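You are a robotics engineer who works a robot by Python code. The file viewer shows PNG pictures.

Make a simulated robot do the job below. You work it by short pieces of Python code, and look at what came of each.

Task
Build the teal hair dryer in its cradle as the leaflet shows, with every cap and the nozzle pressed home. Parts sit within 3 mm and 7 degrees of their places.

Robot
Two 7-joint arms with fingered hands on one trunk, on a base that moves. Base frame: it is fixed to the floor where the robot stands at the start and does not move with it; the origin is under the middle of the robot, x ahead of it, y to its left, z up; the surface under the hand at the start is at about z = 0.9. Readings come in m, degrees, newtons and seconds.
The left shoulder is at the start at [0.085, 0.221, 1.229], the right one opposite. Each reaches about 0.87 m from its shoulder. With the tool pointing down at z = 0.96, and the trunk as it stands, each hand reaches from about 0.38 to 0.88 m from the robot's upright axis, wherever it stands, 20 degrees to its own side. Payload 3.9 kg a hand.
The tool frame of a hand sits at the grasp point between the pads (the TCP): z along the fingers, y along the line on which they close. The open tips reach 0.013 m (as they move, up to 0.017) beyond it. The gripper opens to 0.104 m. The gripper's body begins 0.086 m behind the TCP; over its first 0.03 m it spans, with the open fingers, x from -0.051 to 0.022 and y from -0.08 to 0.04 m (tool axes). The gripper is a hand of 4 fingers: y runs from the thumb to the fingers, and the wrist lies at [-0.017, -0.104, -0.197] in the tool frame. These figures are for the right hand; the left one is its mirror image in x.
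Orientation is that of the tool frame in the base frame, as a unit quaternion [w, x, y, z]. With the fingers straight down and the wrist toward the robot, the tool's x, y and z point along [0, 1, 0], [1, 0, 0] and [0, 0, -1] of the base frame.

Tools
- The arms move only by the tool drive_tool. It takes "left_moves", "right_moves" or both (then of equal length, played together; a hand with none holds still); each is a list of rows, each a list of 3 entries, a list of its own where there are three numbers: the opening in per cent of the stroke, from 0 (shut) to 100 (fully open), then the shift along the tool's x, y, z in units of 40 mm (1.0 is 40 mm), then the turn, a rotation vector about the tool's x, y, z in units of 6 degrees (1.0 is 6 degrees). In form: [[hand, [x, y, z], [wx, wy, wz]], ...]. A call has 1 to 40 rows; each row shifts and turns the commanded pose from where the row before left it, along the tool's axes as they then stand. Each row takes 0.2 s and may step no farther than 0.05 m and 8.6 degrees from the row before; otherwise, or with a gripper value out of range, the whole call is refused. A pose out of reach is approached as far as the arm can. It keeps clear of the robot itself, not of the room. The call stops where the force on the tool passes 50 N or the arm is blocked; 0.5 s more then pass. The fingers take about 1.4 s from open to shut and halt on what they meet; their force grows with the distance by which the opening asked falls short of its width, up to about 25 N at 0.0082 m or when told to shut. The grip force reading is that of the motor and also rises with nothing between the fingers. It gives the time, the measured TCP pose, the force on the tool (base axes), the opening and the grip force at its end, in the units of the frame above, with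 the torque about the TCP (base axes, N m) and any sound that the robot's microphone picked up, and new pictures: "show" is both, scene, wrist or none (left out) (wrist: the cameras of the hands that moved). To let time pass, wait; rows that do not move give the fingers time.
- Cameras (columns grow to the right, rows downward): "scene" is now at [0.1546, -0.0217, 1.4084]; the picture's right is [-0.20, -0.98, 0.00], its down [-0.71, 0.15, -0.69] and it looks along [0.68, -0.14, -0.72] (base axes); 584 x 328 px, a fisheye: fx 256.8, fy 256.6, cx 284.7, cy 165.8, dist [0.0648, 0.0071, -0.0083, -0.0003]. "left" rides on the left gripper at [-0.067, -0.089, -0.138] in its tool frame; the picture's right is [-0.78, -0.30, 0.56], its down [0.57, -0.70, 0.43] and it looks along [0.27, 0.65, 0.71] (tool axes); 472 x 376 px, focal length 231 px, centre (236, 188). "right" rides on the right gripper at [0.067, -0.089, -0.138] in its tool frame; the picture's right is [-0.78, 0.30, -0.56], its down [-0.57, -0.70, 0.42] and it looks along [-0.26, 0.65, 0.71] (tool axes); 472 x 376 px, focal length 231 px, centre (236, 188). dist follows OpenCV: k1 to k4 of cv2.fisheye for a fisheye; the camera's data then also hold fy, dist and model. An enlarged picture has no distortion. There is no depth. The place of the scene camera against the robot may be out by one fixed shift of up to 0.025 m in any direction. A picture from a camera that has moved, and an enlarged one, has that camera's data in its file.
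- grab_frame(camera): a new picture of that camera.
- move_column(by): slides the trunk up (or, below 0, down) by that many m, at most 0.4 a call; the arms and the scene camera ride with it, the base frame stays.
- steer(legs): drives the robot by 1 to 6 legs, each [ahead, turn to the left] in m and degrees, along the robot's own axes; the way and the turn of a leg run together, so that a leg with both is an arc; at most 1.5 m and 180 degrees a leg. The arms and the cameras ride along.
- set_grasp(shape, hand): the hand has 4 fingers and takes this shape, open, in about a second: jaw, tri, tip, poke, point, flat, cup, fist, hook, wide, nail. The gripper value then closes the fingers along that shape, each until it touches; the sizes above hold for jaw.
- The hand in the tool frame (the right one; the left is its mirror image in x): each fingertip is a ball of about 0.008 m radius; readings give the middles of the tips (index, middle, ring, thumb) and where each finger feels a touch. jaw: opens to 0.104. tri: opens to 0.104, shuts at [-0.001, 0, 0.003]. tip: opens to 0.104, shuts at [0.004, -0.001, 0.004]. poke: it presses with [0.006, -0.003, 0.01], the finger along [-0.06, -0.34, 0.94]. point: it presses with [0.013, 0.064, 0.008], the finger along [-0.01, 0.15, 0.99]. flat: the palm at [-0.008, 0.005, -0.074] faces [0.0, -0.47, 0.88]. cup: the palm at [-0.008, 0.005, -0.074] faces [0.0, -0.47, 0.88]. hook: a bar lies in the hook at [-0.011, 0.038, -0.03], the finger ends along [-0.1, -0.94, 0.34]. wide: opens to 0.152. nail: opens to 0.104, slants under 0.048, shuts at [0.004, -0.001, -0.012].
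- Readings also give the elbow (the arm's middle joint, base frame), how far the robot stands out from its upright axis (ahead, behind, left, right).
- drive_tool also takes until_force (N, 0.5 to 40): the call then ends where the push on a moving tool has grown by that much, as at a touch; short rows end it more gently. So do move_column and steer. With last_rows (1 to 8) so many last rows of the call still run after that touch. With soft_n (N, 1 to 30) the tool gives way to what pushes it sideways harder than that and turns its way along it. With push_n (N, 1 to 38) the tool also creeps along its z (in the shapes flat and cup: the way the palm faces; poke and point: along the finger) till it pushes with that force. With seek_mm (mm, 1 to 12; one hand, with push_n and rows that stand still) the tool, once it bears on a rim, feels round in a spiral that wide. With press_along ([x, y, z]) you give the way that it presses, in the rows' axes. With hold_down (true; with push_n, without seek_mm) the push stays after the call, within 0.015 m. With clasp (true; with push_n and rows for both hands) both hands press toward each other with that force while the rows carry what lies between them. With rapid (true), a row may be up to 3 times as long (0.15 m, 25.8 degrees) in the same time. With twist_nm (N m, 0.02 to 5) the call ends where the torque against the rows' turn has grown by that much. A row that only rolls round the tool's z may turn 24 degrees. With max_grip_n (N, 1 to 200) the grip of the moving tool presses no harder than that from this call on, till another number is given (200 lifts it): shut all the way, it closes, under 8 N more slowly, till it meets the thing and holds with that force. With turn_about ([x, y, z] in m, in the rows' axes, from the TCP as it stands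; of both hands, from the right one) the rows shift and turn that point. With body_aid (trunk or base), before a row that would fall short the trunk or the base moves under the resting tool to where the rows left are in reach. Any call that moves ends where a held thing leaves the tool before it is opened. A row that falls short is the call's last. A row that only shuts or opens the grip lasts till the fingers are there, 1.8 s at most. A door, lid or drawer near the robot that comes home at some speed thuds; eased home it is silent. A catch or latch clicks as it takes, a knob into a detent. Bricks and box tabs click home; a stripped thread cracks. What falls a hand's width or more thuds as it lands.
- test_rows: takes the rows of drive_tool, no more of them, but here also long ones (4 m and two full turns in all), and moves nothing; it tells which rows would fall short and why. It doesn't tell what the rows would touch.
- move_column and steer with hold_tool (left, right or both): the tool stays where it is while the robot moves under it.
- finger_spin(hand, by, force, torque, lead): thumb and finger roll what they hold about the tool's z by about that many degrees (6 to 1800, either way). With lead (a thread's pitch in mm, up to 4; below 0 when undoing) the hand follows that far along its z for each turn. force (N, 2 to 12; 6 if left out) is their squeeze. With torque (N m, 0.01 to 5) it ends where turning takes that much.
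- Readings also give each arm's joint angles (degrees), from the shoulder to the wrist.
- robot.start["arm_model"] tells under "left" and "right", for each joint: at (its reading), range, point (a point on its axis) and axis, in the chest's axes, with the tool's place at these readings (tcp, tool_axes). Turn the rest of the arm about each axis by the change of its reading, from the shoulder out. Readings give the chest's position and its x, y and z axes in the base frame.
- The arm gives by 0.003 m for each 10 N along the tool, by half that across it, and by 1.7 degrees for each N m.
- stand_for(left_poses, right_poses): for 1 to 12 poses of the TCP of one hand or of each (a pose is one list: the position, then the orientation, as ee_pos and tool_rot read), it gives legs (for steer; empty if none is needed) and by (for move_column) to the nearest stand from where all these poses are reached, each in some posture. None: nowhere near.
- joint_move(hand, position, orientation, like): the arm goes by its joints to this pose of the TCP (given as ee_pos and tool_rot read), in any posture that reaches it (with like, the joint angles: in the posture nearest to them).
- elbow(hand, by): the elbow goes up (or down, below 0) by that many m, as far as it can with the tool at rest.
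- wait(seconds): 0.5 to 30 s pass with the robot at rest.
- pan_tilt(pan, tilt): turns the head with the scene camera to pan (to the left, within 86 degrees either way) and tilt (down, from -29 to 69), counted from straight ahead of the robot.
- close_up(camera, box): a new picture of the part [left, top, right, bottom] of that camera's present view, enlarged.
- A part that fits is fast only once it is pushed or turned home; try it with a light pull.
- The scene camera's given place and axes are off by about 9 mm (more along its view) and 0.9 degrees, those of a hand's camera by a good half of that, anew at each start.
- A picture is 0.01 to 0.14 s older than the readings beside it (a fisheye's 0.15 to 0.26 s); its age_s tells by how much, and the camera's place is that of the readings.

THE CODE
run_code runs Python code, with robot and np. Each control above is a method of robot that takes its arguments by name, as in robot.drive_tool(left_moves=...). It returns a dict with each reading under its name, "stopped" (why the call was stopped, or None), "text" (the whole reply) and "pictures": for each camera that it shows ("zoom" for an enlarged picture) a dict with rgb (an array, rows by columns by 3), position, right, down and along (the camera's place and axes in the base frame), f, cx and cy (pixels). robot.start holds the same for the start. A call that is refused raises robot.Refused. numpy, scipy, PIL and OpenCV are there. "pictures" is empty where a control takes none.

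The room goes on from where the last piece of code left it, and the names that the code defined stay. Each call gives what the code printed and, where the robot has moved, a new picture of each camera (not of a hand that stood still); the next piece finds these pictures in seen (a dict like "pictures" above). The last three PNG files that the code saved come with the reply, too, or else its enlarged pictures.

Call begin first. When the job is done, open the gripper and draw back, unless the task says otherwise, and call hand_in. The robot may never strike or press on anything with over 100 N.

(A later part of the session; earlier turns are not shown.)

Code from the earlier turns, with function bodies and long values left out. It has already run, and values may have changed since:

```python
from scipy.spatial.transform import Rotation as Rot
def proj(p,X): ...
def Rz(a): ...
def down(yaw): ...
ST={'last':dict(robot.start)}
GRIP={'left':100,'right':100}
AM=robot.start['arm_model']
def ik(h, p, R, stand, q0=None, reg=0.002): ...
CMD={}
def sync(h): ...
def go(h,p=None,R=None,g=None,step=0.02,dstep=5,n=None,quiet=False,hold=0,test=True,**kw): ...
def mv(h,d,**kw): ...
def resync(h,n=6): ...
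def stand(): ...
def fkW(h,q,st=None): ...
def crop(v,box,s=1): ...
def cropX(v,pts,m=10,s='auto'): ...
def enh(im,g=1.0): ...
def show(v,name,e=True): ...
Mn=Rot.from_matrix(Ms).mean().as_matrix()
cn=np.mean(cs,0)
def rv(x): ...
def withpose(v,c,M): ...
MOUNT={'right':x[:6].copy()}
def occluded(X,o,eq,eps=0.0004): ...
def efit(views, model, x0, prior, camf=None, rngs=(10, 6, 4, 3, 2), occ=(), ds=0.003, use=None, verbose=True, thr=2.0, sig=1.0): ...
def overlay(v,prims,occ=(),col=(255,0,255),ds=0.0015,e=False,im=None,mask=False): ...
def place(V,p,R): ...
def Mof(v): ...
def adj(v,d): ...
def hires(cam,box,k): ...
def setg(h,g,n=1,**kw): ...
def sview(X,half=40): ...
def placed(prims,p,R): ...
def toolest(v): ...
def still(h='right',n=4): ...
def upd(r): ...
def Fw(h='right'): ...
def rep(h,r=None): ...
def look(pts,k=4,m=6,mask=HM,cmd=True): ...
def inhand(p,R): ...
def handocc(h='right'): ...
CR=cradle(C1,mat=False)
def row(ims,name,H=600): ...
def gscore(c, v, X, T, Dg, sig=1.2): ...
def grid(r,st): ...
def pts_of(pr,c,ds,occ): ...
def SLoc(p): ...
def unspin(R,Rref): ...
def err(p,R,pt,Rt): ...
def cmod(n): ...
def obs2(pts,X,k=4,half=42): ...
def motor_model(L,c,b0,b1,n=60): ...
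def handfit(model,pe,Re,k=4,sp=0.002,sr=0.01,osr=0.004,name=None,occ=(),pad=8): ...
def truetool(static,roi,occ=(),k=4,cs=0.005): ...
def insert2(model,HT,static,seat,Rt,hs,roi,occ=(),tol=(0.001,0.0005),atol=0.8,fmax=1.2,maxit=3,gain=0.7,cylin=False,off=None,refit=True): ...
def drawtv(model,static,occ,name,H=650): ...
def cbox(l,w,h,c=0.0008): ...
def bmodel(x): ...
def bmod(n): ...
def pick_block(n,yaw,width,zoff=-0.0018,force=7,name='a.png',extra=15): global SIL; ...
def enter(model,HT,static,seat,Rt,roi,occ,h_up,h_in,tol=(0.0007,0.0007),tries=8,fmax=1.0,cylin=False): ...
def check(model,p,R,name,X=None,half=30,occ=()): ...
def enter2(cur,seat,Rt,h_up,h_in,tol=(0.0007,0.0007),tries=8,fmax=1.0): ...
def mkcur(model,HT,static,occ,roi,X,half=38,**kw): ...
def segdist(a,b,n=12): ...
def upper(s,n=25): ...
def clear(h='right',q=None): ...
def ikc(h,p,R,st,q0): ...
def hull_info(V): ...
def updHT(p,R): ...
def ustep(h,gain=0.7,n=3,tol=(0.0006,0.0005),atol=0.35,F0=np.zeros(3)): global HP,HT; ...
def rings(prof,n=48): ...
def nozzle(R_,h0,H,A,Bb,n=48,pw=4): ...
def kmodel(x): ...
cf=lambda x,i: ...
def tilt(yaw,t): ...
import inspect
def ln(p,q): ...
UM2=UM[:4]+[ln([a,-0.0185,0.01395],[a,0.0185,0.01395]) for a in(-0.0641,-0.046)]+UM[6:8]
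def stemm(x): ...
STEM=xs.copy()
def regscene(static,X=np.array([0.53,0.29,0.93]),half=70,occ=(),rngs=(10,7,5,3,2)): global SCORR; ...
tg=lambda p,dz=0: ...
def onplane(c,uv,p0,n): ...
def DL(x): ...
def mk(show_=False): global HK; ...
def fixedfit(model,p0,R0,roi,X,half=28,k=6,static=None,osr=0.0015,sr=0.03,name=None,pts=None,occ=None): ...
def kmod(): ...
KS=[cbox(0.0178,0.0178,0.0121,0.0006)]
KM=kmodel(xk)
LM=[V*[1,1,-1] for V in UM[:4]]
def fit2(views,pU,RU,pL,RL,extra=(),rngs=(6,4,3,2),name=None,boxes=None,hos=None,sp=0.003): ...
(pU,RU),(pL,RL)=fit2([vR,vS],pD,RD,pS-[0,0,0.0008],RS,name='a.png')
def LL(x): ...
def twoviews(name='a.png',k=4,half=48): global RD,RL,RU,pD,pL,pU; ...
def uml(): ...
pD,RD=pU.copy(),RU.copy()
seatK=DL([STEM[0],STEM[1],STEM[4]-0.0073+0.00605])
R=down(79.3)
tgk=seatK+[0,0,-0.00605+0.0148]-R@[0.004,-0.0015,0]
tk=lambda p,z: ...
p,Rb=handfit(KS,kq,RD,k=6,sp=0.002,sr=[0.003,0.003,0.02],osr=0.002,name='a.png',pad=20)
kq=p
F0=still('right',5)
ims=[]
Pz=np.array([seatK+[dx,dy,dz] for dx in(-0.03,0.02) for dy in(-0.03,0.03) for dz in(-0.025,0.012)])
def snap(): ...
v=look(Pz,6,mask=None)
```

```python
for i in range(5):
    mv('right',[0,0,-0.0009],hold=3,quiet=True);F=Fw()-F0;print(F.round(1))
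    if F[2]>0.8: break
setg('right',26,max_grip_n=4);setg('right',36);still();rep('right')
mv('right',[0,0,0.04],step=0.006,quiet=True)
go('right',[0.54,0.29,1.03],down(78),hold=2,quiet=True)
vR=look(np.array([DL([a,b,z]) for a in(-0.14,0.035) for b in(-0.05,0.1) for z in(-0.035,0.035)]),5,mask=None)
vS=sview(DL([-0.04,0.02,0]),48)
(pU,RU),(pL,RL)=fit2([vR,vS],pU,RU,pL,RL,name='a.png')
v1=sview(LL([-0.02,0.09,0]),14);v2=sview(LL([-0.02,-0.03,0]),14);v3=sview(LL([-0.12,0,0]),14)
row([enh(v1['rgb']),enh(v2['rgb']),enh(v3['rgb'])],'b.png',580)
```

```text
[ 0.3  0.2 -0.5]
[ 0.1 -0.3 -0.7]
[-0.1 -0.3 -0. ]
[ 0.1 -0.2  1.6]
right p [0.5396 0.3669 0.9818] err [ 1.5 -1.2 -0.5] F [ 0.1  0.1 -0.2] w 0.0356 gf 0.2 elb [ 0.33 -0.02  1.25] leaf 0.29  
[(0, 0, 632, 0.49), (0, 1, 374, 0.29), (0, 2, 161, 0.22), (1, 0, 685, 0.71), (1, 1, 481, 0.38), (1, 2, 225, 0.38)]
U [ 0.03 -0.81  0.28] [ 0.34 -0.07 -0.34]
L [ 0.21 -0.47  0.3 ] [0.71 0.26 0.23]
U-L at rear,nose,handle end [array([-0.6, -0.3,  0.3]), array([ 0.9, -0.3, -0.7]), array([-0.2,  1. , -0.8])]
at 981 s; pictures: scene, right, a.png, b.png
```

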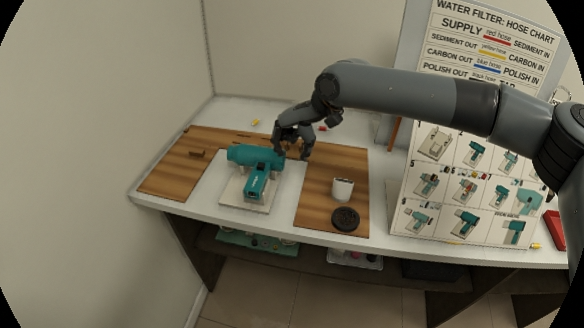

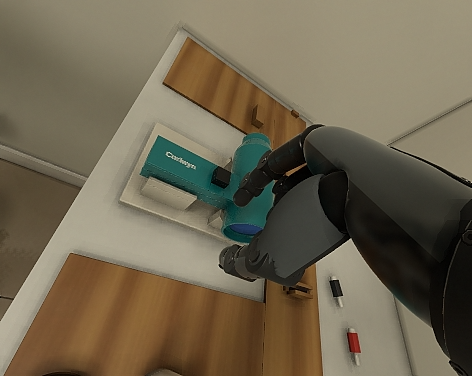

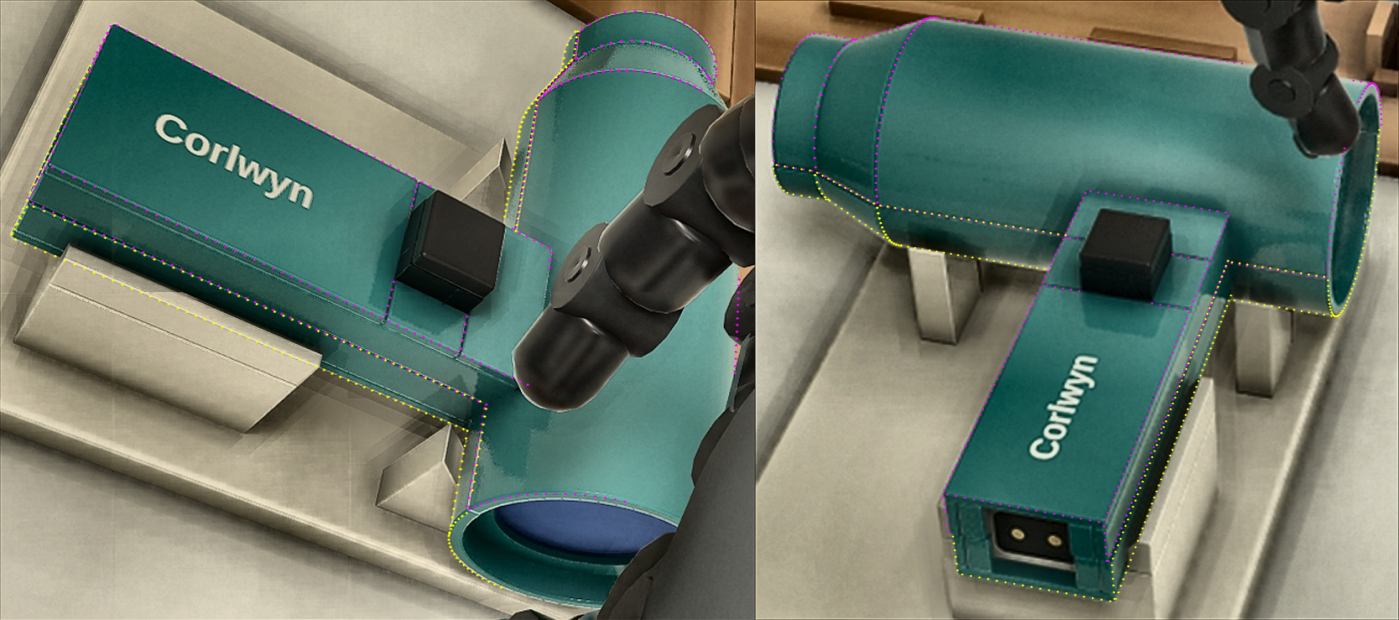

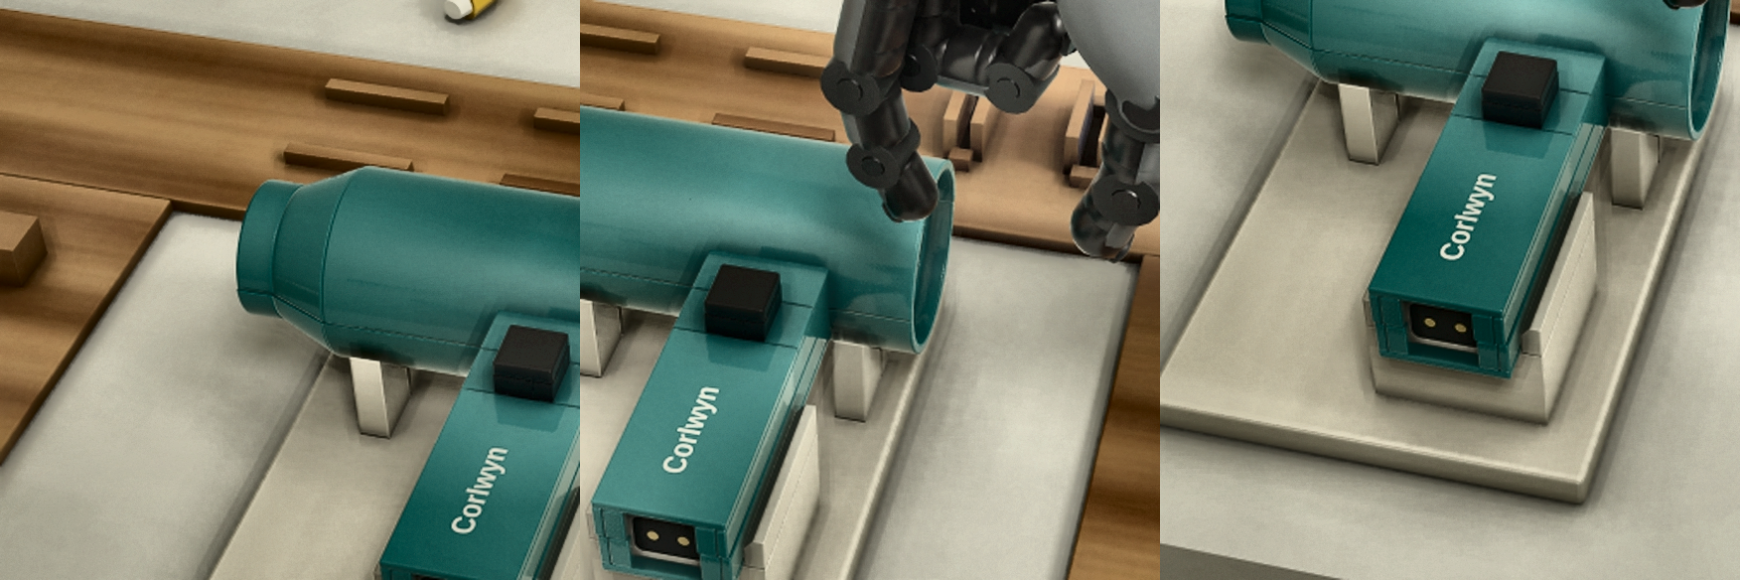

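```python
pD,RD=pU.copy(),RU.copy();DW=placed(UM2,pD,RD)
qa=np.array(ST['last']['left_joint angles']);qb=np.array([5,17,8,134,33,-102,21.])
for s in np.linspace(0,1,9):
    p,R,pts=fkW('left',qa+(qb-qa)*s);print(round(s,2),p.round(2),'elbow',pts[3].round(2),'wrist',pts[5].round(2),'z',R[:,2].round(2),'y',R[:,1].round(2))
st=stand();q=qb
for nm,p,R in [('mid',[0.42,0.36,1.12],down(-40)),('above',[0.553,0.161,1.03],tilt(-92.3,45)),('pick',[0.553,0.161,0.925],tilt(-92.3,45)),('m2',[0.53,0.38,1.08],tilt(-45,0)),('pre',[0.587,0.51,0.99],tilt(1.7,-45)),('ins',[0.587,0.485,0.953],tilt(1.7,-45))]:
    q,e,a,pts=ik('left',p,R,st,q);print(nm,q.round(),round(e,4),'elbow',pts[3].round(2),'wrist',pts[5].round(2))
print(AM['left']['range'],MOUNT)
```

```text
0.0 [-0.02  0.48  0.41] elbow [-0.17  0.4   0.95] wrist [-0.05  0.49  0.64] z [-0.34  0.03 -0.94] y [ 0.94  0.08 -0.34]
0.12 [0.08 0.51 0.45] elbow [-0.15  0.41  0.95] wrist [0.04 0.51 0.67] z [-0.3  -0.01 -0.95] y [ 0.94  0.18 -0.3 ]
0.25 [0.17 0.54 0.5 ] elbow [-0.13  0.43  0.94] wrist [0.11 0.54 0.72] z [-0.25 -0.07 -0.97] y [ 0.93  0.26 -0.26]
0.38 [0.24 0.55 0.57] elbow [-0.11  0.44  0.94] wrist [0.18 0.56 0.78] z [-0.19 -0.14 -0.97] y [ 0.92  0.31 -0.22]
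0.5 [0.3  0.55 0.65] elbow [-0.09  0.45  0.94] wrist [0.23 0.57 0.86] z [-0.13 -0.21 -0.97] y [ 0.93  0.33 -0.19]
0.62 [0.35 0.55 0.74] elbow [-0.07  0.46  0.94] wrist [0.26 0.58 0.94] z [-0.08 -0.26 -0.96] y [ 0.93  0.32 -0.16]
0.75 [0.37 0.53 0.83] elbow [-0.05  0.47  0.94] wrist [0.27 0.58 1.02] z [-0.04 -0.31 -0.95] y [ 0.95  0.28 -0.13]
0.88 [0.37 0.52 0.91] elbow [-0.03  0.48  0.94] wrist [0.27 0.57 1.11] z [-0.02 -0.32 -0.95] y [ 0.97  0.23 -0.1 ]
1.0 [0.35 0.5  0.99] elbow [-0.01  0.49  0.95] wrist [0.24 0.56 1.18] z [-0.01 -0.31 -0.95] y [ 0.99  0.16 -0.06]
mid [  39.   19.   -6.  122.   50. -114.   -0.] 0.0 elbow [0.15 0.49 1.03] wrist [0.35 0.44 1.32]
above [ 43.  14. -37. 100.  42. -64. -58.] 0.0 elbow [0.17 0.45 1.03] wrist [0.43 0.27 1.18]
pick [ 35.  13. -42.  93.  39. -52. -64.] 0.0 elbow [0.14 0.45 1.  ] wrist [0.43 0.27 1.08]
m2 [ 49.  27. -14.  95.  58. -95. -13.] 0.0 elbow [0.18 0.52 1.08] wrist [0.47 0.47 1.28]
pre [ 42.  25.   6.  68.  64. -77.   8.] 0.0 elbow [0.16 0.53 1.05] wrist [0.48 0.66 1.12]
ins [ 39.  22.   5.  69.  62. -73.   7.] 0.0 elbow [0.15 0.51 1.04] wrist [0.48 0.63 1.08]
[[-66.0, 170.0], [-23.0, 147.0], [-147.0, 147.0], [2.0, 144.0], [-164.0, 164.0], [-115.0, 115.0], [-172.0, 172.0]] {'right': array([ 0.0022, -0.0092,  0.0003,  0.0154,  0.0017, -0.0139])}
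at 981 s; pictures: none, as the robot has not moved
```

```python
go('right',[0.50,0.24,1.10],down(65),quiet=True);clear()
go('right',[0.36,0.0,1.10],down(40),quiet=True);clear();rep('right')
sync('left');GRIP['left']=20
for s,cap in((0.12,1),(0.28,1),(0.45,0.24),(0.62,0.26),(0.78,0.27),(0.92,0.28),(1.0,0.30)):
    p,R,pts=fkW('left',qa+(qb-qa)*s);p[0]=min(p[0],cap);p[1]=min(p[1],0.53)
    go('left',p,R,step=0.03,quiet=True);pp,_,pts=fkW('left',ST['last']['left_joint angles']);print(pp.round(2),'max v',pts[:,1].max().round(2),np.round(ST['last']['left_joint angles']))
rep('left')
```

```text
clearance: forearm 0.204 upper 0.375 [104.0, 62.0, -93.0, 109.0, 102.0, -42.0, 11.0]
Traceback (most recent call last):
  File "code156", line 2, in <module>
    go('right',[0.36,0.0,1.10],down(40),quiet=True);clear();rep('right')
    ~~^^^^^^^^^^^^^^^^^^^^^^^^^^^^^^^^^^^^^^^^^^^^^
  File "code14", line 18, in go
    if not t.startswith('every row is in reach'): raise RuntimeError(t)
                                                  ^^^^^^^^^^^^^^^^^^^^^
RuntimeError: right hand would fall short: row 13, 14 (row 13: joint 1, 4 at its end (1 is at the shoulder); short by 0.008 m and 1.0 degrees; another posture of the arm reaches the last pose; with body_aid the robot looks for a place from which the rows are in reach)
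right fingertips at the last pose, as now bent (base frame): [[0.308, -0.214, 1.098], [0.28, -0.235, 1.148], [0.277, -0.254, 1.156], [0.256, -0.225, 1.099]]
at 983 s; pictures: scene, right
```

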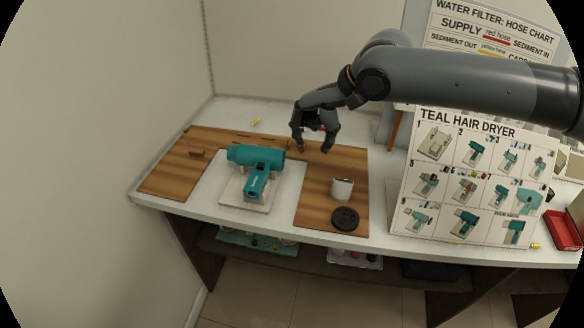

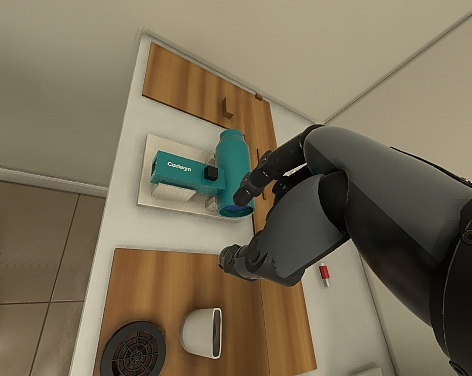

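```python
q0=ST['last']['right_joint angles'];st=stand()
for nm,p,R in [('nose',LL([0,0.102,0.004]),down(-7)),('nose up',LL([0,0.102,0.07]),down(-7)),('nose t',LL([0,0.102,0.004]),tilt(-7,-10)),('park',[0.39,0.0,1.08],down(75))]:
    q,e,c,pts=ikc('right',p,R,st,q0);print(nm,q.round(),round(e,4),'leaf %.3f'%c,'elbow',pts[3].round(2),'wrist',pts[5].round(2))
```

```text
nose [  97.  -17. -115.   21.   89.  -58.   85.] 0.0154 leaf 0.355 elbow [0.23 0.18 1.2 ] wrist [0.46 0.44 1.15]
nose up [ 103.  -15. -108.   21.   89.  -64.   80.] 0.0118 leaf 0.372 elbow [0.24 0.18 1.23] wrist [0.47 0.45 1.22]
nose t [  98.  -18. -117.   21.   89.  -63.   81.] 0.0287 leaf 0.364 elbow [0.23 0.18 1.2 ] wrist [0.45 0.45 1.15]
park [102. 112. -97. 136. 125. -50. -32.] 0.0 leaf 0.228 elbow [ 0.1  -0.31  1.33] wrist [ 0.38 -0.11  1.28]
at 983 s; pictures: none, as the robot has not moved
```

```python
go('right',[0.40,0.02,1.08],down(72),quiet=True);clear();rep('right')
sync('left');GRIP['left']=20
for s,cap in((0.12,1),(0.28,1),(0.45,0.24),(0.62,0.26),(0.78,0.27),(0.92,0.28),(1.0,0.30)):
    p,R,pts=fkW('left',qa+(qb-qa)*s);p[0]=min(p[0],cap);p[1]=min(p[1],0.53)
    go('left',p,R,step=0.03,quiet=True);pp,_,pts=fkW('left',ST['last']['left_joint angles']);print(pp.round(2),'max v',pts[:,1].max().round(2),np.round(ST['last']['left_joint angles']))
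rep('left')
```

```text
clearance: forearm 0.226 upper 0.516 [95.0, 109.0, -89.0, 136.0, 121.0, -48.0, -24.0]
right p [0.3994 0.0203 1.0826] err [-0.6  0.3  2.6] F [0.6 0.2 0.2] w 0.0356 gf 0.2 elb [ 0.11 -0.31  1.33] leaf 0.51  
[0.07 0.52 0.45] max v 0.52 [-24.  10. -12.  62.   2. -19.   7.]
[0.19 0.53 0.52] max v 0.54 [-19.  14. -12.  77.   6. -34.  15.]
[0.24 0.53 0.62] max v 0.55 [-21.  16.  -9.  97.  12. -48.  18.]
[0.26 0.53 0.74] max v 0.56 [-24.  20.  -4. 117.  22. -61.  19.]
[0.27 0.53 0.85] max v 0.58 [-23.  25.   4. 133.  33. -75.  21.]
[0.28 0.51 0.95] max v 0.57 [-17.  29.   9. 142.  41. -87.  26.]
[0.3  0.5  0.99] max v 0.56 [ -8.  31.  10. 144.  45. -94.  29.]
left p [0.298  0.4983 0.9936] err [-2.   0.5  0.1] F [-0.1 -1.2 -0.4] w 0.021 gf 0.0 elb [-0.09  0.54  0.97] leaf 0.75
at 994 s; pictures: scene, right, left
```

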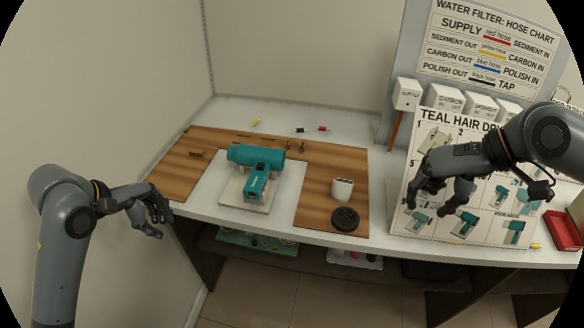

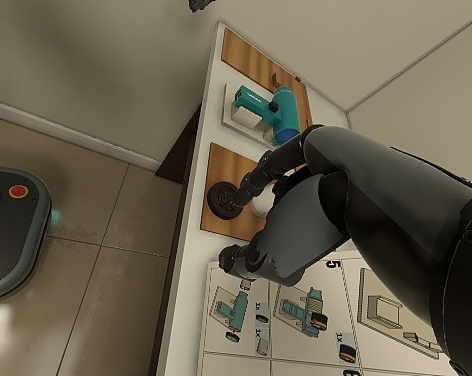

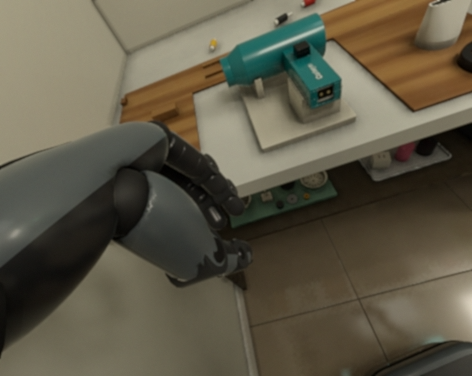

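```python
S_=np.diag([-1,1,1.]);CN={'right':cn,'left':S_@cn};MN={'right':Mn,'left':S_@Mn@S_};print(MN['left'].T.round(2))
MOUNT['left']=np.zeros(6)
def nowcam(h='right',p=None,R=None):
    p=CMD[h][0] if p is None else np.array(p,float);R=CMD[h][1] if R is None else R;m=MOUNT[h]
    return withpose(dict(f=231.2,cx=236,cy=188),p+R@(CN[h]+m[:3]),R@rv(m[3:])@MN[h])
def lookh(h,pts,k=4,m=6):
    c=nowcam(h);uv=proj(c,pts);v=hires(h,[uv[:,0].min()-m,uv[:,1].min()-m,uv[:,0].max()+m,uv[:,1].max()+m],k);v['mask']=None
    return withpose(v,c['position'],Mof(c))
def toolof(h,c):
    m=MOUNT[h];Rt=Mof(c)@(rv(m[3:])@MN[h]).T;return c['position']-Rt@(CN[h]+m[:3]),Rt
upd(robot.set_grasp(shape='tip',hand='left'));GRIP['left']=70
go('left',[0.42,0.47,1.05],down(0),quiet=True);resync('left')
ALLP=np.array([[0.44,0.32,0.9],[0.44,0.46,0.9],[0.63,0.48,0.98],[0.63,0.32,0.98],[0.44,0.11,0.9],[0.58,0.13,0.96]])
LV=[]
def addv():
    v=lookh('left',ALLP,3);v['ho']=handocc('left')[:-1];LV.append(v);rep('left')
go('left',hold=2,quiet=True);addv()
go('left',[0.58,0.47,1.03],down(8),hold=2,quiet=True);addv()
go('left',[0.58,0.52,1.02],tilt(0,-35),hold=2,quiet=True);addv()
go('left',[0.54,0.40,1.07],down(-45),hold=2,quiet=True);addv()
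DWall=DW+placed(LM,pL,RL)+[place(KS[0],seatK+[-0.001,0,0.0003],RD)]
row([overlay(crop(v,[0,0,9999,9999],'auto'),CR+DWall+KM[1:],v['ho'],e=True,ds=0.004) for v in LV[:2]],'a.png',600)
row([overlay(crop(v,[0,0,9999,9999],'auto'),CR+DWall+KM[1:],v['ho'],e=True,ds=0.004) for v in LV[2:]],'b.png',600)
```

```text
[[-0.78 -0.3   0.56]
 [ 0.57 -0.7   0.42]
 [ 0.27  0.65  0.71]]
[0.4177 0.4701 1.0505] [0.0006 0.0008 0.0004] [0.08 0.1  0.2 ]
left p [0.4177 0.471  1.0502] err [-0.1  1.  -0.3] F [ 0.  -0.  -0.2] w 0.0737 gf 0.1 elb [0.05 0.59 1.03] leaf 0.70  
left p [0.5801 0.4706 1.029 ] err [ 0.1  0.6 -1. ] F [0.6 0.1 0.3] w 0.0737 gf 0.1 elb [0.16 0.54 1.08] leaf 0.61  
left p [0.5829 0.521  1.0204] err [2.9 1.  0.4] F [-0.3  0.1  0. ] w 0.0737 gf 0.0 elb [0.15 0.55 1.07] leaf 0.63  
left p [0.5419 0.4016 1.0695] err [ 1.9  1.6 -0.5] F [ 0.3 -0.2  0. ] w 0.0737 gf 0.1 elb [0.17 0.55 1.1 ] leaf 0.62
at 1009 s; pictures: scene, left, a.png, b.png
```

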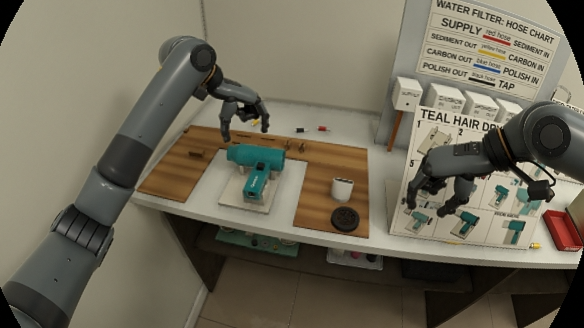

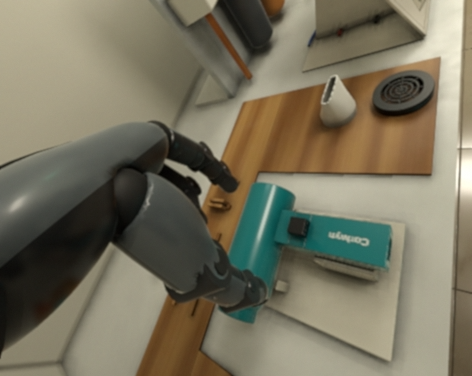

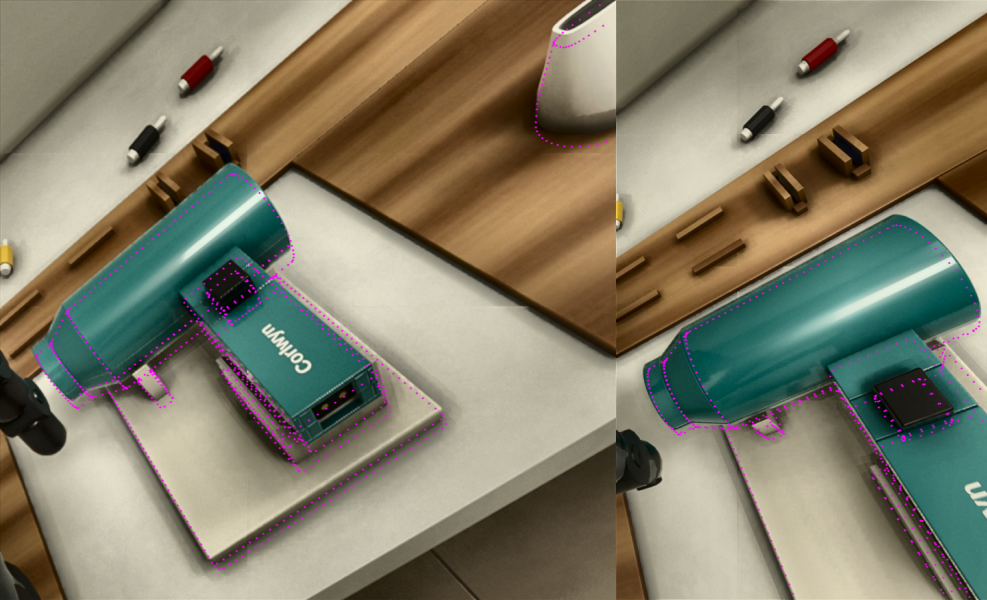

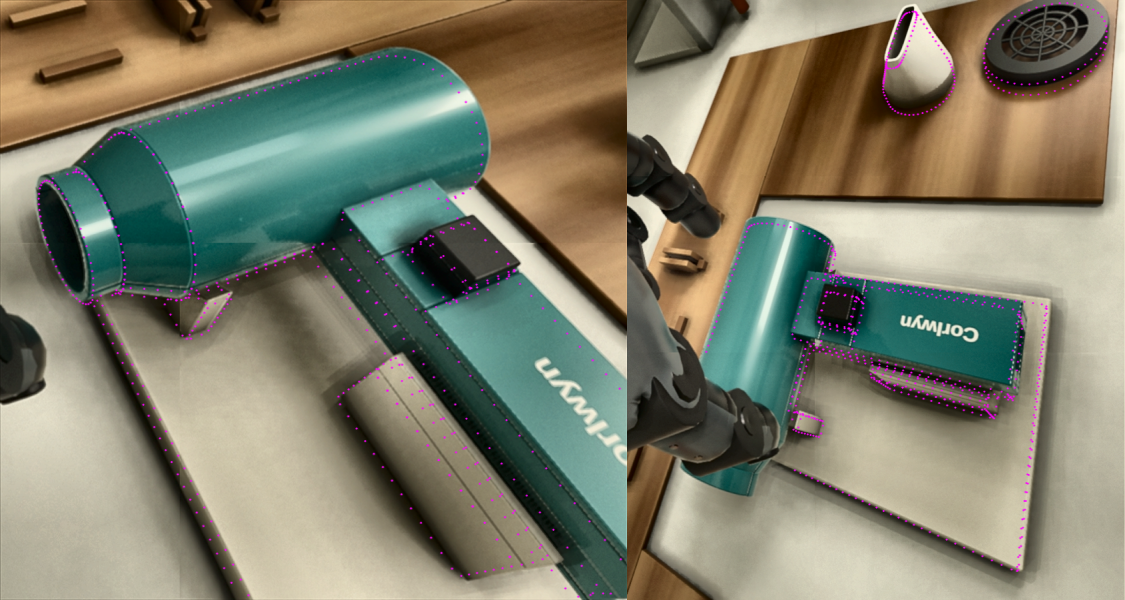

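```python
SIL=set();STA=CR+DWall+KM[1:]
def camL(x,i):
    v=LV[i];p,R=toolest(v);d=x[6+6*i:12+6*i];p=p+d[:3];R=rv(d[3:])@R
    return withpose(v,p+R@(CN['left']+x[:3]),R@rv(x[3:6])@MN['left'])
def useL(X,T,pk,k):
    o=LV[k]['position'];ok=np.ones(len(X),bool)
    for V in LV[k]['ho']: ok&=~occluded(X,o,hull_info(V)[1],0.0003)
    return ok
sg=np.r_[[0.008]*3,[0.015]*3,np.tile([0.0008]*3+[0.002]*3,len(LV))]
x,sd=efit(LV,lambda x,i:STA,np.zeros(6+6*len(LV)),lambda x:x/sg,camL,rngs=(20,14,10,7,5,3,2),use=useL,ds=0.003)
print(x[:6],sd[:6]);print((x[6:].reshape(-1,6)*[1000,1000,1000,57,57,57]).round(2))
row([overlay(crop(camL(x,i),[0,0,9999,9999],'auto'),STA,LV[i]['ho'],e=True,ds=0.004) for i in(0,1,2)],'a.png',600);xL=x
```

```text
n [1027, 655, 679, 924] med [0.78, 0.5, 0.67, 0.74]
[ 0.0021 -0.0035  0.008  -0.0114 -0.0031  0.006 ] [0.0005 0.0005 0.0004 0.0013 0.0011 0.001 ]
[[ 0.04 -0.4  -0.67 -0.01  0.1   0.15]
 [ 0.07 -0.4   0.81 -0.02 -0.12 -0.09]
 [ 0.09  0.36  0.29  0.01 -0.   -0.16]
 [ 0.36  0.6  -0.66 -0.04 -0.09  0.06]]
at 1009 s; pictures: a.png
```

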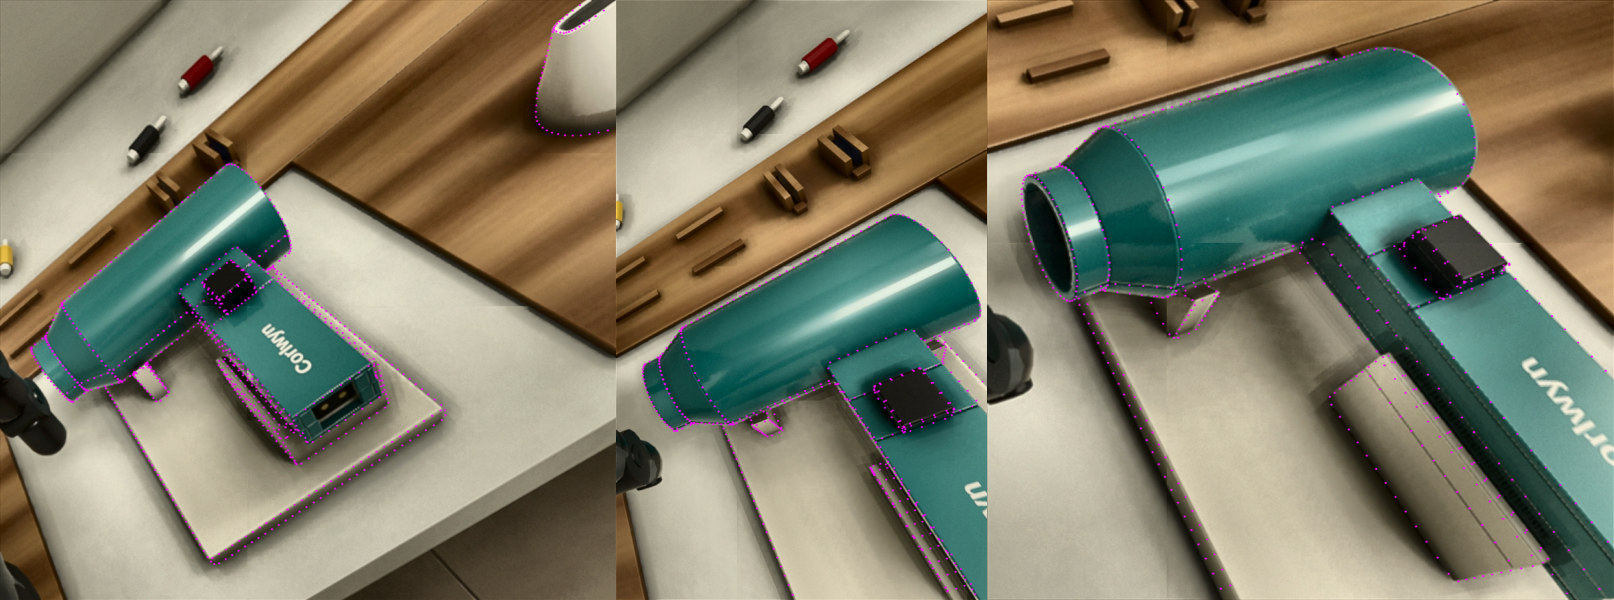

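```python
MOUNT['left']=xL[:6].copy()
def truetoolh(h,static,roi,occ=(),k=4,cs=0.004):
    v=lookh(h,roi,k);ho=handocc(h)[:-1]+list(occ)
    X,T=pts_of(static,v,0.004,ho);Dg=grid(cs,0.0005);sc=gscore(v,v,X,T,Dg)/len(X)-0.02*(Dg**2).sum(1)/0.004**2
    x0=np.r_[-Dg[sc.argmax()],0,0,0];sg=np.r_[[0.002]*3,[0.003]*3]
    x,sd=efit([v],lambda x,i:static,x0,lambda x:x/sg,lambda x,i:adj(v,x),rngs=(5,3,2),occ=ho,ds=0.002,verbose=False)
    c=adj(v,x);ST['tv']=c;pt,Rt=toolof(h,c);print(h,'true-cmd',((pt-CMD[h][0])*1000).round(1),np.degrees(Rot.from_matrix(Rt@CMD[h][1].T).as_rotvec()).round(2));return pt,Rt
RN=np.array([LL([a,b,z]) for a in(-0.08,0.035) for b in(-0.02,0.11) for z in(-0.04,0.035)])
R=down(10.7);midL=np.array([-0.005,-0.0015,0.0037]);nosec=0.5*(LL([0,0.103,0])+DL([0,0.103,0]));tp=nosec-R@midL
go('left',tp+[0,0,0.08],R,g=62,quiet=True);go('left',tp+[0,0,0.03],hold=2,step=0.01);print(ST['last']['left_fingertips'])
pt,Rt=truetoolh('left',CR+DWall,RN);off=pt-CMD['left'][0]
go('left',tp-off,hold=3,step=0.005)
pt,Rt=truetoolh('left',CR+DWall,RN);t=np.array(ST['last']['left_fingertips']);print([(RL.T@(pt+Rt@t[i]-nosec)*1000).round(1) for i in(0,3)])
v=sview(nosec,16);row([enh(v['rgb']),enh(ST['tv']['rgb'])],'a.png',600)
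```

```text
left p [0.5905 0.4772 0.9869] err [ 1.6  0.6 -0.5] F [-0.1  0.   0. ] w 0.067 gf 0.0 elb [0.16 0.53 1.06] leaf 0.60  
[[-0.0105, 0.0397, 0.0039], [0.0106, -0.0027, -0.0454], [0.0301, -0.0073, -0.0536], [0.0003, -0.0414, 0.0028]]
left true-cmd [ 1.4 -2.6 -0.4] [ 0.09 -0.22  0.11]
left p [0.5895 0.4797 0.9587] err [1.9 0.4 0.8] F [ 0.2 -0.3  0. ] w 0.067 gf 0.0 elb [0.15 0.53 1.05] leaf 0.60  
left true-cmd [ 3.2 -1.1  1.2] [ 0.1  -0.02  0.17]
[array([43.5,  2.4,  1.6]), array([-38.3,   0.6,   2.3])]
at 1015 s; pictures: scene, left, a.png
```

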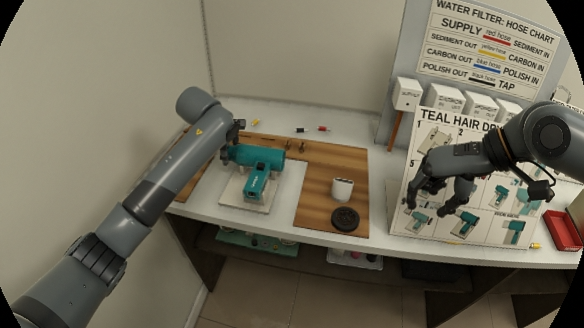

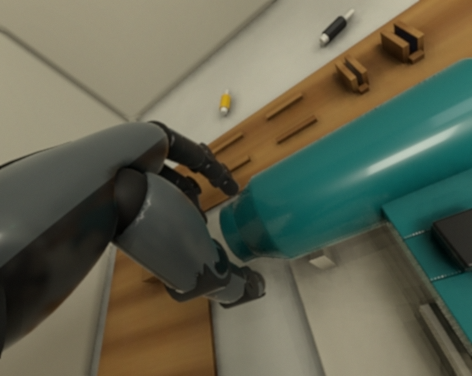

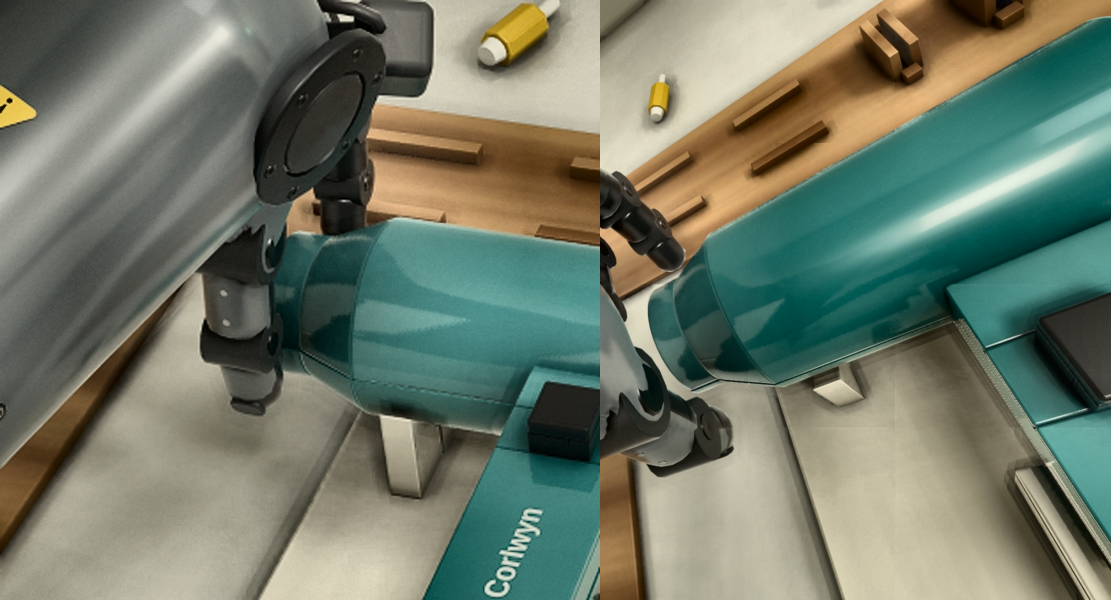

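```python
for it in range(3):
    t=np.array(ST['last']['left_fingertips']);m_=pt+Rt@(0.5*(t[0]+t[3]))-nosec-[0,0,-0.0005];print((m_*1000).round(1))
    if np.abs(m_).max()<0.0007: break
    mv('left',-m_,hold=3,quiet=True,step=0.002);pt,Rt=truetoolh('left',CR+DWall,RN)
F0=still('left',5)
setg('left',47,max_grip_n=3);print((still('left')-F0).round(1),ST['last']['left_width'],ST['last'].get('left_touch'))
setg('left',0,max_grip_n=3);print((still('left')-F0).round(1),ST['last']['left_width'],ST['last'].get('left_touch'))
v=sview(nosec,16);show(v,'a.png')
```

```text
[2.5 1.5 2.4]
left true-cmd [ 2.5 -1.5  1.5] [ 0.09 -0.19  0.08]
[-0.7 -0.4  0.4]
[ 0.3  0.1 -0.1] 0.0483 None
[ 0.3 -0.1  0. ] 0.0399 [[-0.0083, 0.0195, 0.0024], None, None, [-0.0012, -0.0222, 0.0015]]
at 1022 s; pictures: scene, left, a.png
```

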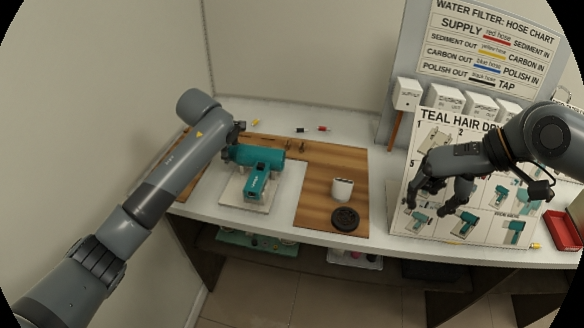

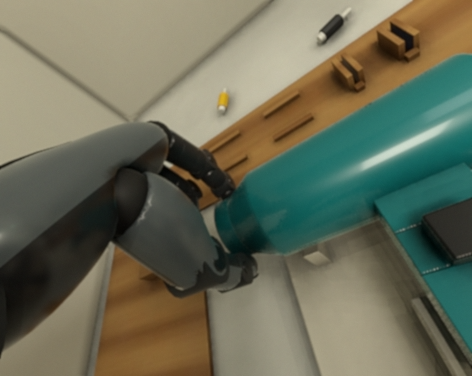

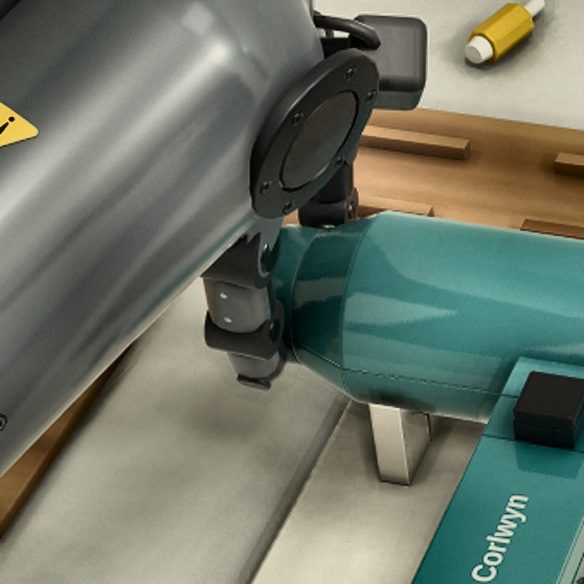

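```python
setg('left',48,max_grip_n=3);setg('left',62);still('left')
mv('left',[0,0.03,0.02],step=0.008,quiet=True)
go('left',[0.57,0.53,1.01],tilt(5,-40),g=80,hold=2,quiet=True);rep('left')
RA=np.array([LL([a,b,z]) for a in(-0.14,0.035) for b in(-0.05,0.11) for z in(-0.045,0.035)])
vL=lookh('left',RA,4);vS=sview(DL([-0.04,0.02,0]),48)
HOs=lambda vs:[(handocc('left')[:-1]+handocc('right')) if v['cam']=='left' else (handocc('right')[:-1]+handocc('left')) if v['cam']=='right' else handocc('left')+handocc('right') for v in vs]
(pU,RU),(pL,RL)=fit2([vL,vS],pU,RU,pL,RL,name='a.png',hos=HOs([vL,vS]))
v1=lookh('left',np.array([LL([a,b,z]) for a in(-0.025,0.025) for b in(0.08,0.11) for z in(-0.025,0.025)]),6);v2=sview(LL([-0.02,-0.03,0]),14);v3=sview(LL([-0.02,0.09,0]),14)
row([enh(v1['rgb']),enh(v2['rgb']),enh(v3['rgb'])],'b.png',580)
```

```text
left p [0.571  0.5293 1.0116] err [ 1.  -0.7  1.6] F [-0.2 -0.1  0.2] w 0.0826 gf 0.1 elb [0.13 0.56 1.05] leaf 0.63  
[(0, 0, 296, 0.52), (0, 1, 464, 0.45), (0, 2, 146, 0.42), (1, 0, 660, 0.57), (1, 1, 510, 0.37), (1, 2, 224, 0.47)]
U [-0.45 -1.38 -0.33] [ 0.33  0.16 -0.48]
L [-0.29 -0.4   0.07] [0.98 0.74 0.46]
U-L at rear,nose,handle end [array([-0.9, -1. ,  0.1]), array([ 1.6, -1. , -1.6]), array([-0.1,  1.2, -1.8])]
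at 1029 s; pictures: scene, left, a.png, b.png
```

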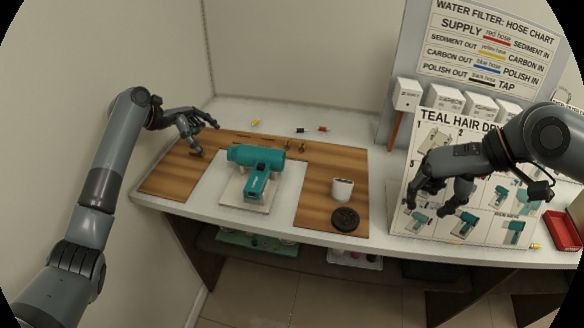

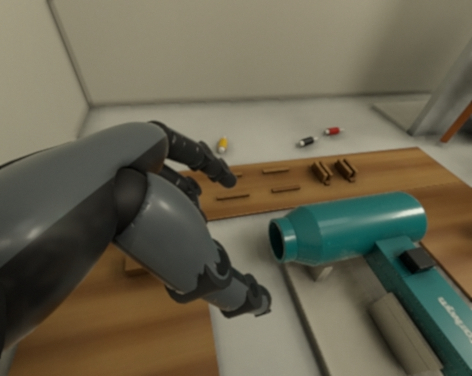

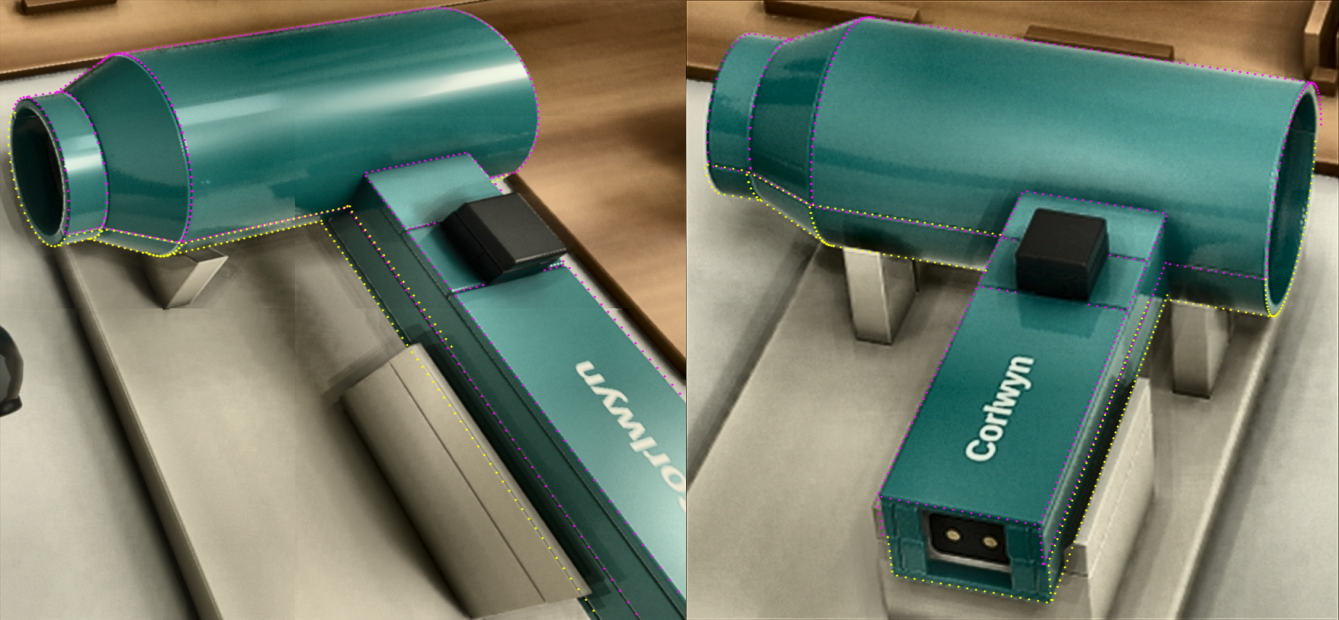

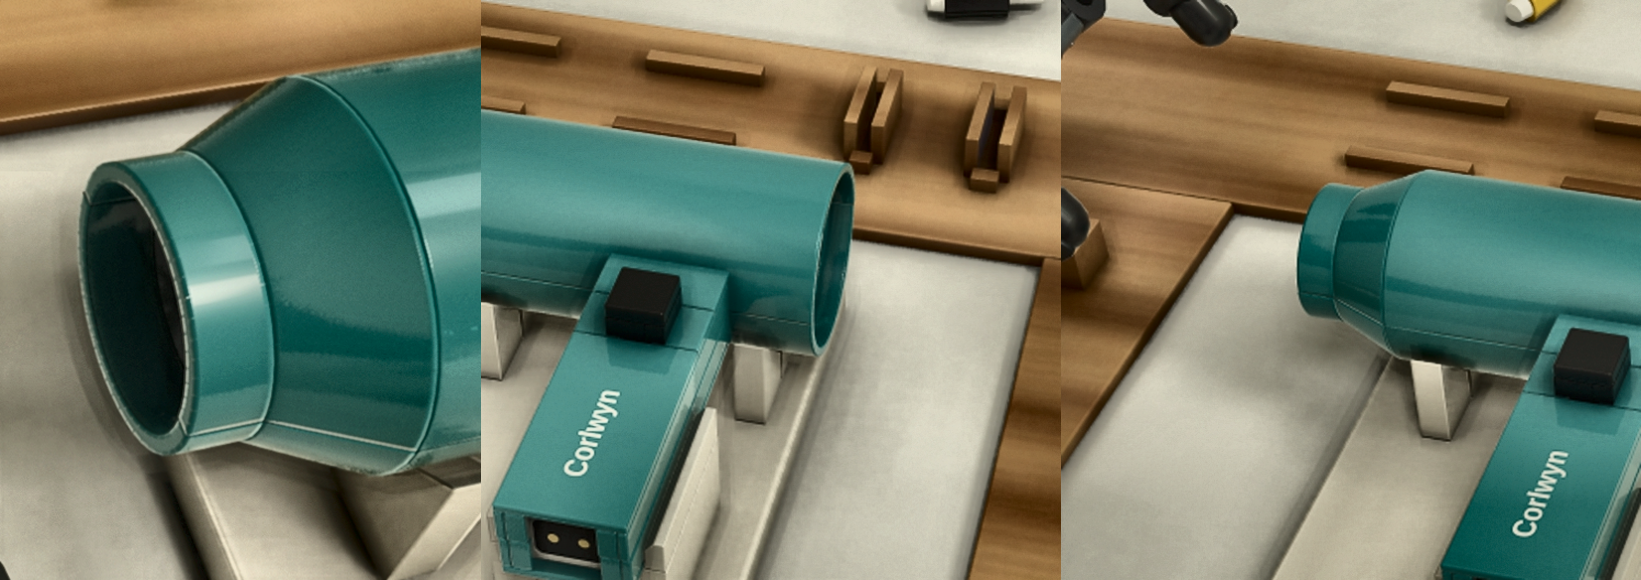

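```python
src=inspect.getsource(fit2).replace('def fit2','def fit3').replace("a=PR(x[:6],pU,RU);b=PR(x[6:12],pL,RL);","b=PR(x[6:12],pL,RL);a=(b[0]+b[1]@(d0+[x[0],x[1],0]),b[1]@Rz(y0+np.degrees(x[5])));")
src=src.replace("    def mods(x):","    d0=RL.T@(pU-pL)*[1,1,0];y0=Rot.from_matrix(RL.T@RU).as_euler('xyz',degrees=True)[2]\n    def mods(x):")
exec(src)
pL0=np.array([0.5914,0.3687,0.9527]);RL0=Rz(2.0)
(pU,RU),(pL,RL)=fit3([vL,vS],pL0,RL0,pL0,RL0,name='a.png',hos=HOs([vL,vS]),rngs=(4,3,2,2))
```

```text
[(0, 0, 299, 0.57), (0, 1, 464, 0.45), (0, 2, 117, 0.4), (1, 0, 651, 0.64), (1, 1, 510, 0.33), (1, 2, 222, 0.49)]
U [-0.39 -1.33  0.02] [ 0.39  0.2  -0.43]
L [-0.02 -0.64  0.02] [0.4  0.19 0.17]
U-L at rear,nose,handle end [array([-0.8, -0.7,  0. ]), array([ 0.8, -0.7,  0. ]), array([-0.4,  0.7,  0. ])]
at 1029 s; pictures: a.png
```

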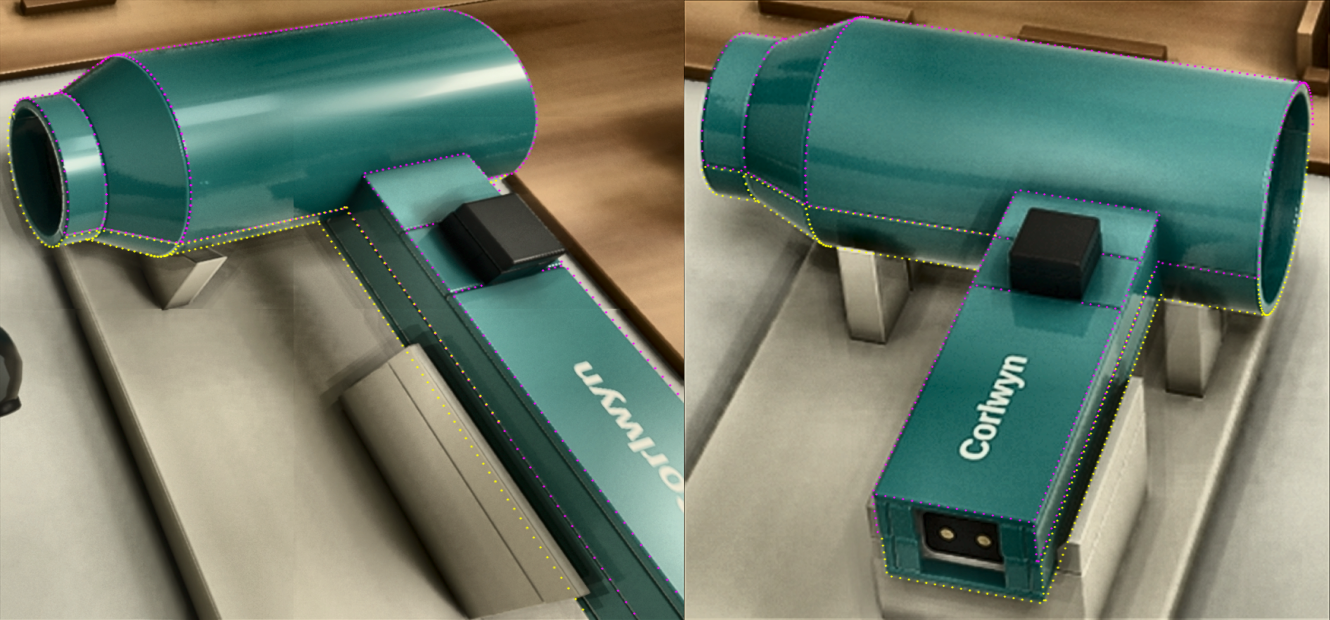

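```python
pD,RD=pU.copy(),RU.copy();DW=placed(UM2,pD,RD);seatK=DL([STEM[0],STEM[1],STEM[4]-0.0073+0.00605])
def mkDW():
    return placed(UM2,pU,RU)+placed(LM,pL,RL)+[place(KS[0],seatK+[-0.0005,0,0.0003],RU)]
DWall=mkDW()
R=down(8.7);midL=np.array([-0.0055,-0.001,0.0037]);rc=0.5*(LL([0,-0.0395,0])+DL([0,-0.0395,0]));tp=rc-R@midL
q,e,a,pts=ik('left',tp,R,stand(),ST['last']['left_joint angles']);print(q.round(),e)
go('left',[0.57,0.50,1.05],down(8.7),g=80,quiet=True);go('left',tp+[0,0,0.09],R,quiet=True);go('left',tp+[0,0,0.04],hold=2,step=0.01)
RN2=np.array([LL([a,b,z]) for a in(-0.11,0.035) for b in(-0.05,0.02) for z in(-0.045,0.035)])
pt,Rt=truetoolh('left',CR+DWall,RN2);off=pt-CMD['left'][0]
go('left',tp-off+[0,0,0.012],hold=3,step=0.005)
pt,Rt=truetoolh('left',CR+DWall,RN2);t=np.array(ST['last']['left_fingertips']);print([(RL.T@(pt+Rt@t[i]-rc)*1000).round(1) for i in range(4)])
v=sview(rc,16);row([enh(v['rgb']),overlay(ST['tv'],CR+DWall,handocc('left')[:-1],e=True)],'a.png',600)
```

```text
[ 46.  16. -35.  82.  15. -80.  43.] 1.227514373265834e-07
left p [0.5969 0.3353 0.9981] err [4.5 1.  2.2] F [-0.4 -0.   0. ] w 0.0826 gf 0.0 elb [0.19 0.48 1.07] leaf 0.54  
left true-cmd [ 3.1 -1.6  0.9] [ 0.02 -0.16  0.02]
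left p [0.5918 0.3365 0.9661] err [ 2.5  0.6 -0.9] F [-0.3 -0.5  0. ] w 0.0826 gf 0.0 elb [0.18 0.48 1.06] leaf 0.55  
left true-cmd [ 0.1 -1.5 -0.4] [-0.05 -0.02 -0.02]
[array([46.7,  0.4, 10.2]), array([-7. , 16.7, 60.4]), array([-13.8,  35.8,  68.5]), array([-53.5,  -0.3,  11.1])]
at 1037 s; pictures: scene, left, a.png
```

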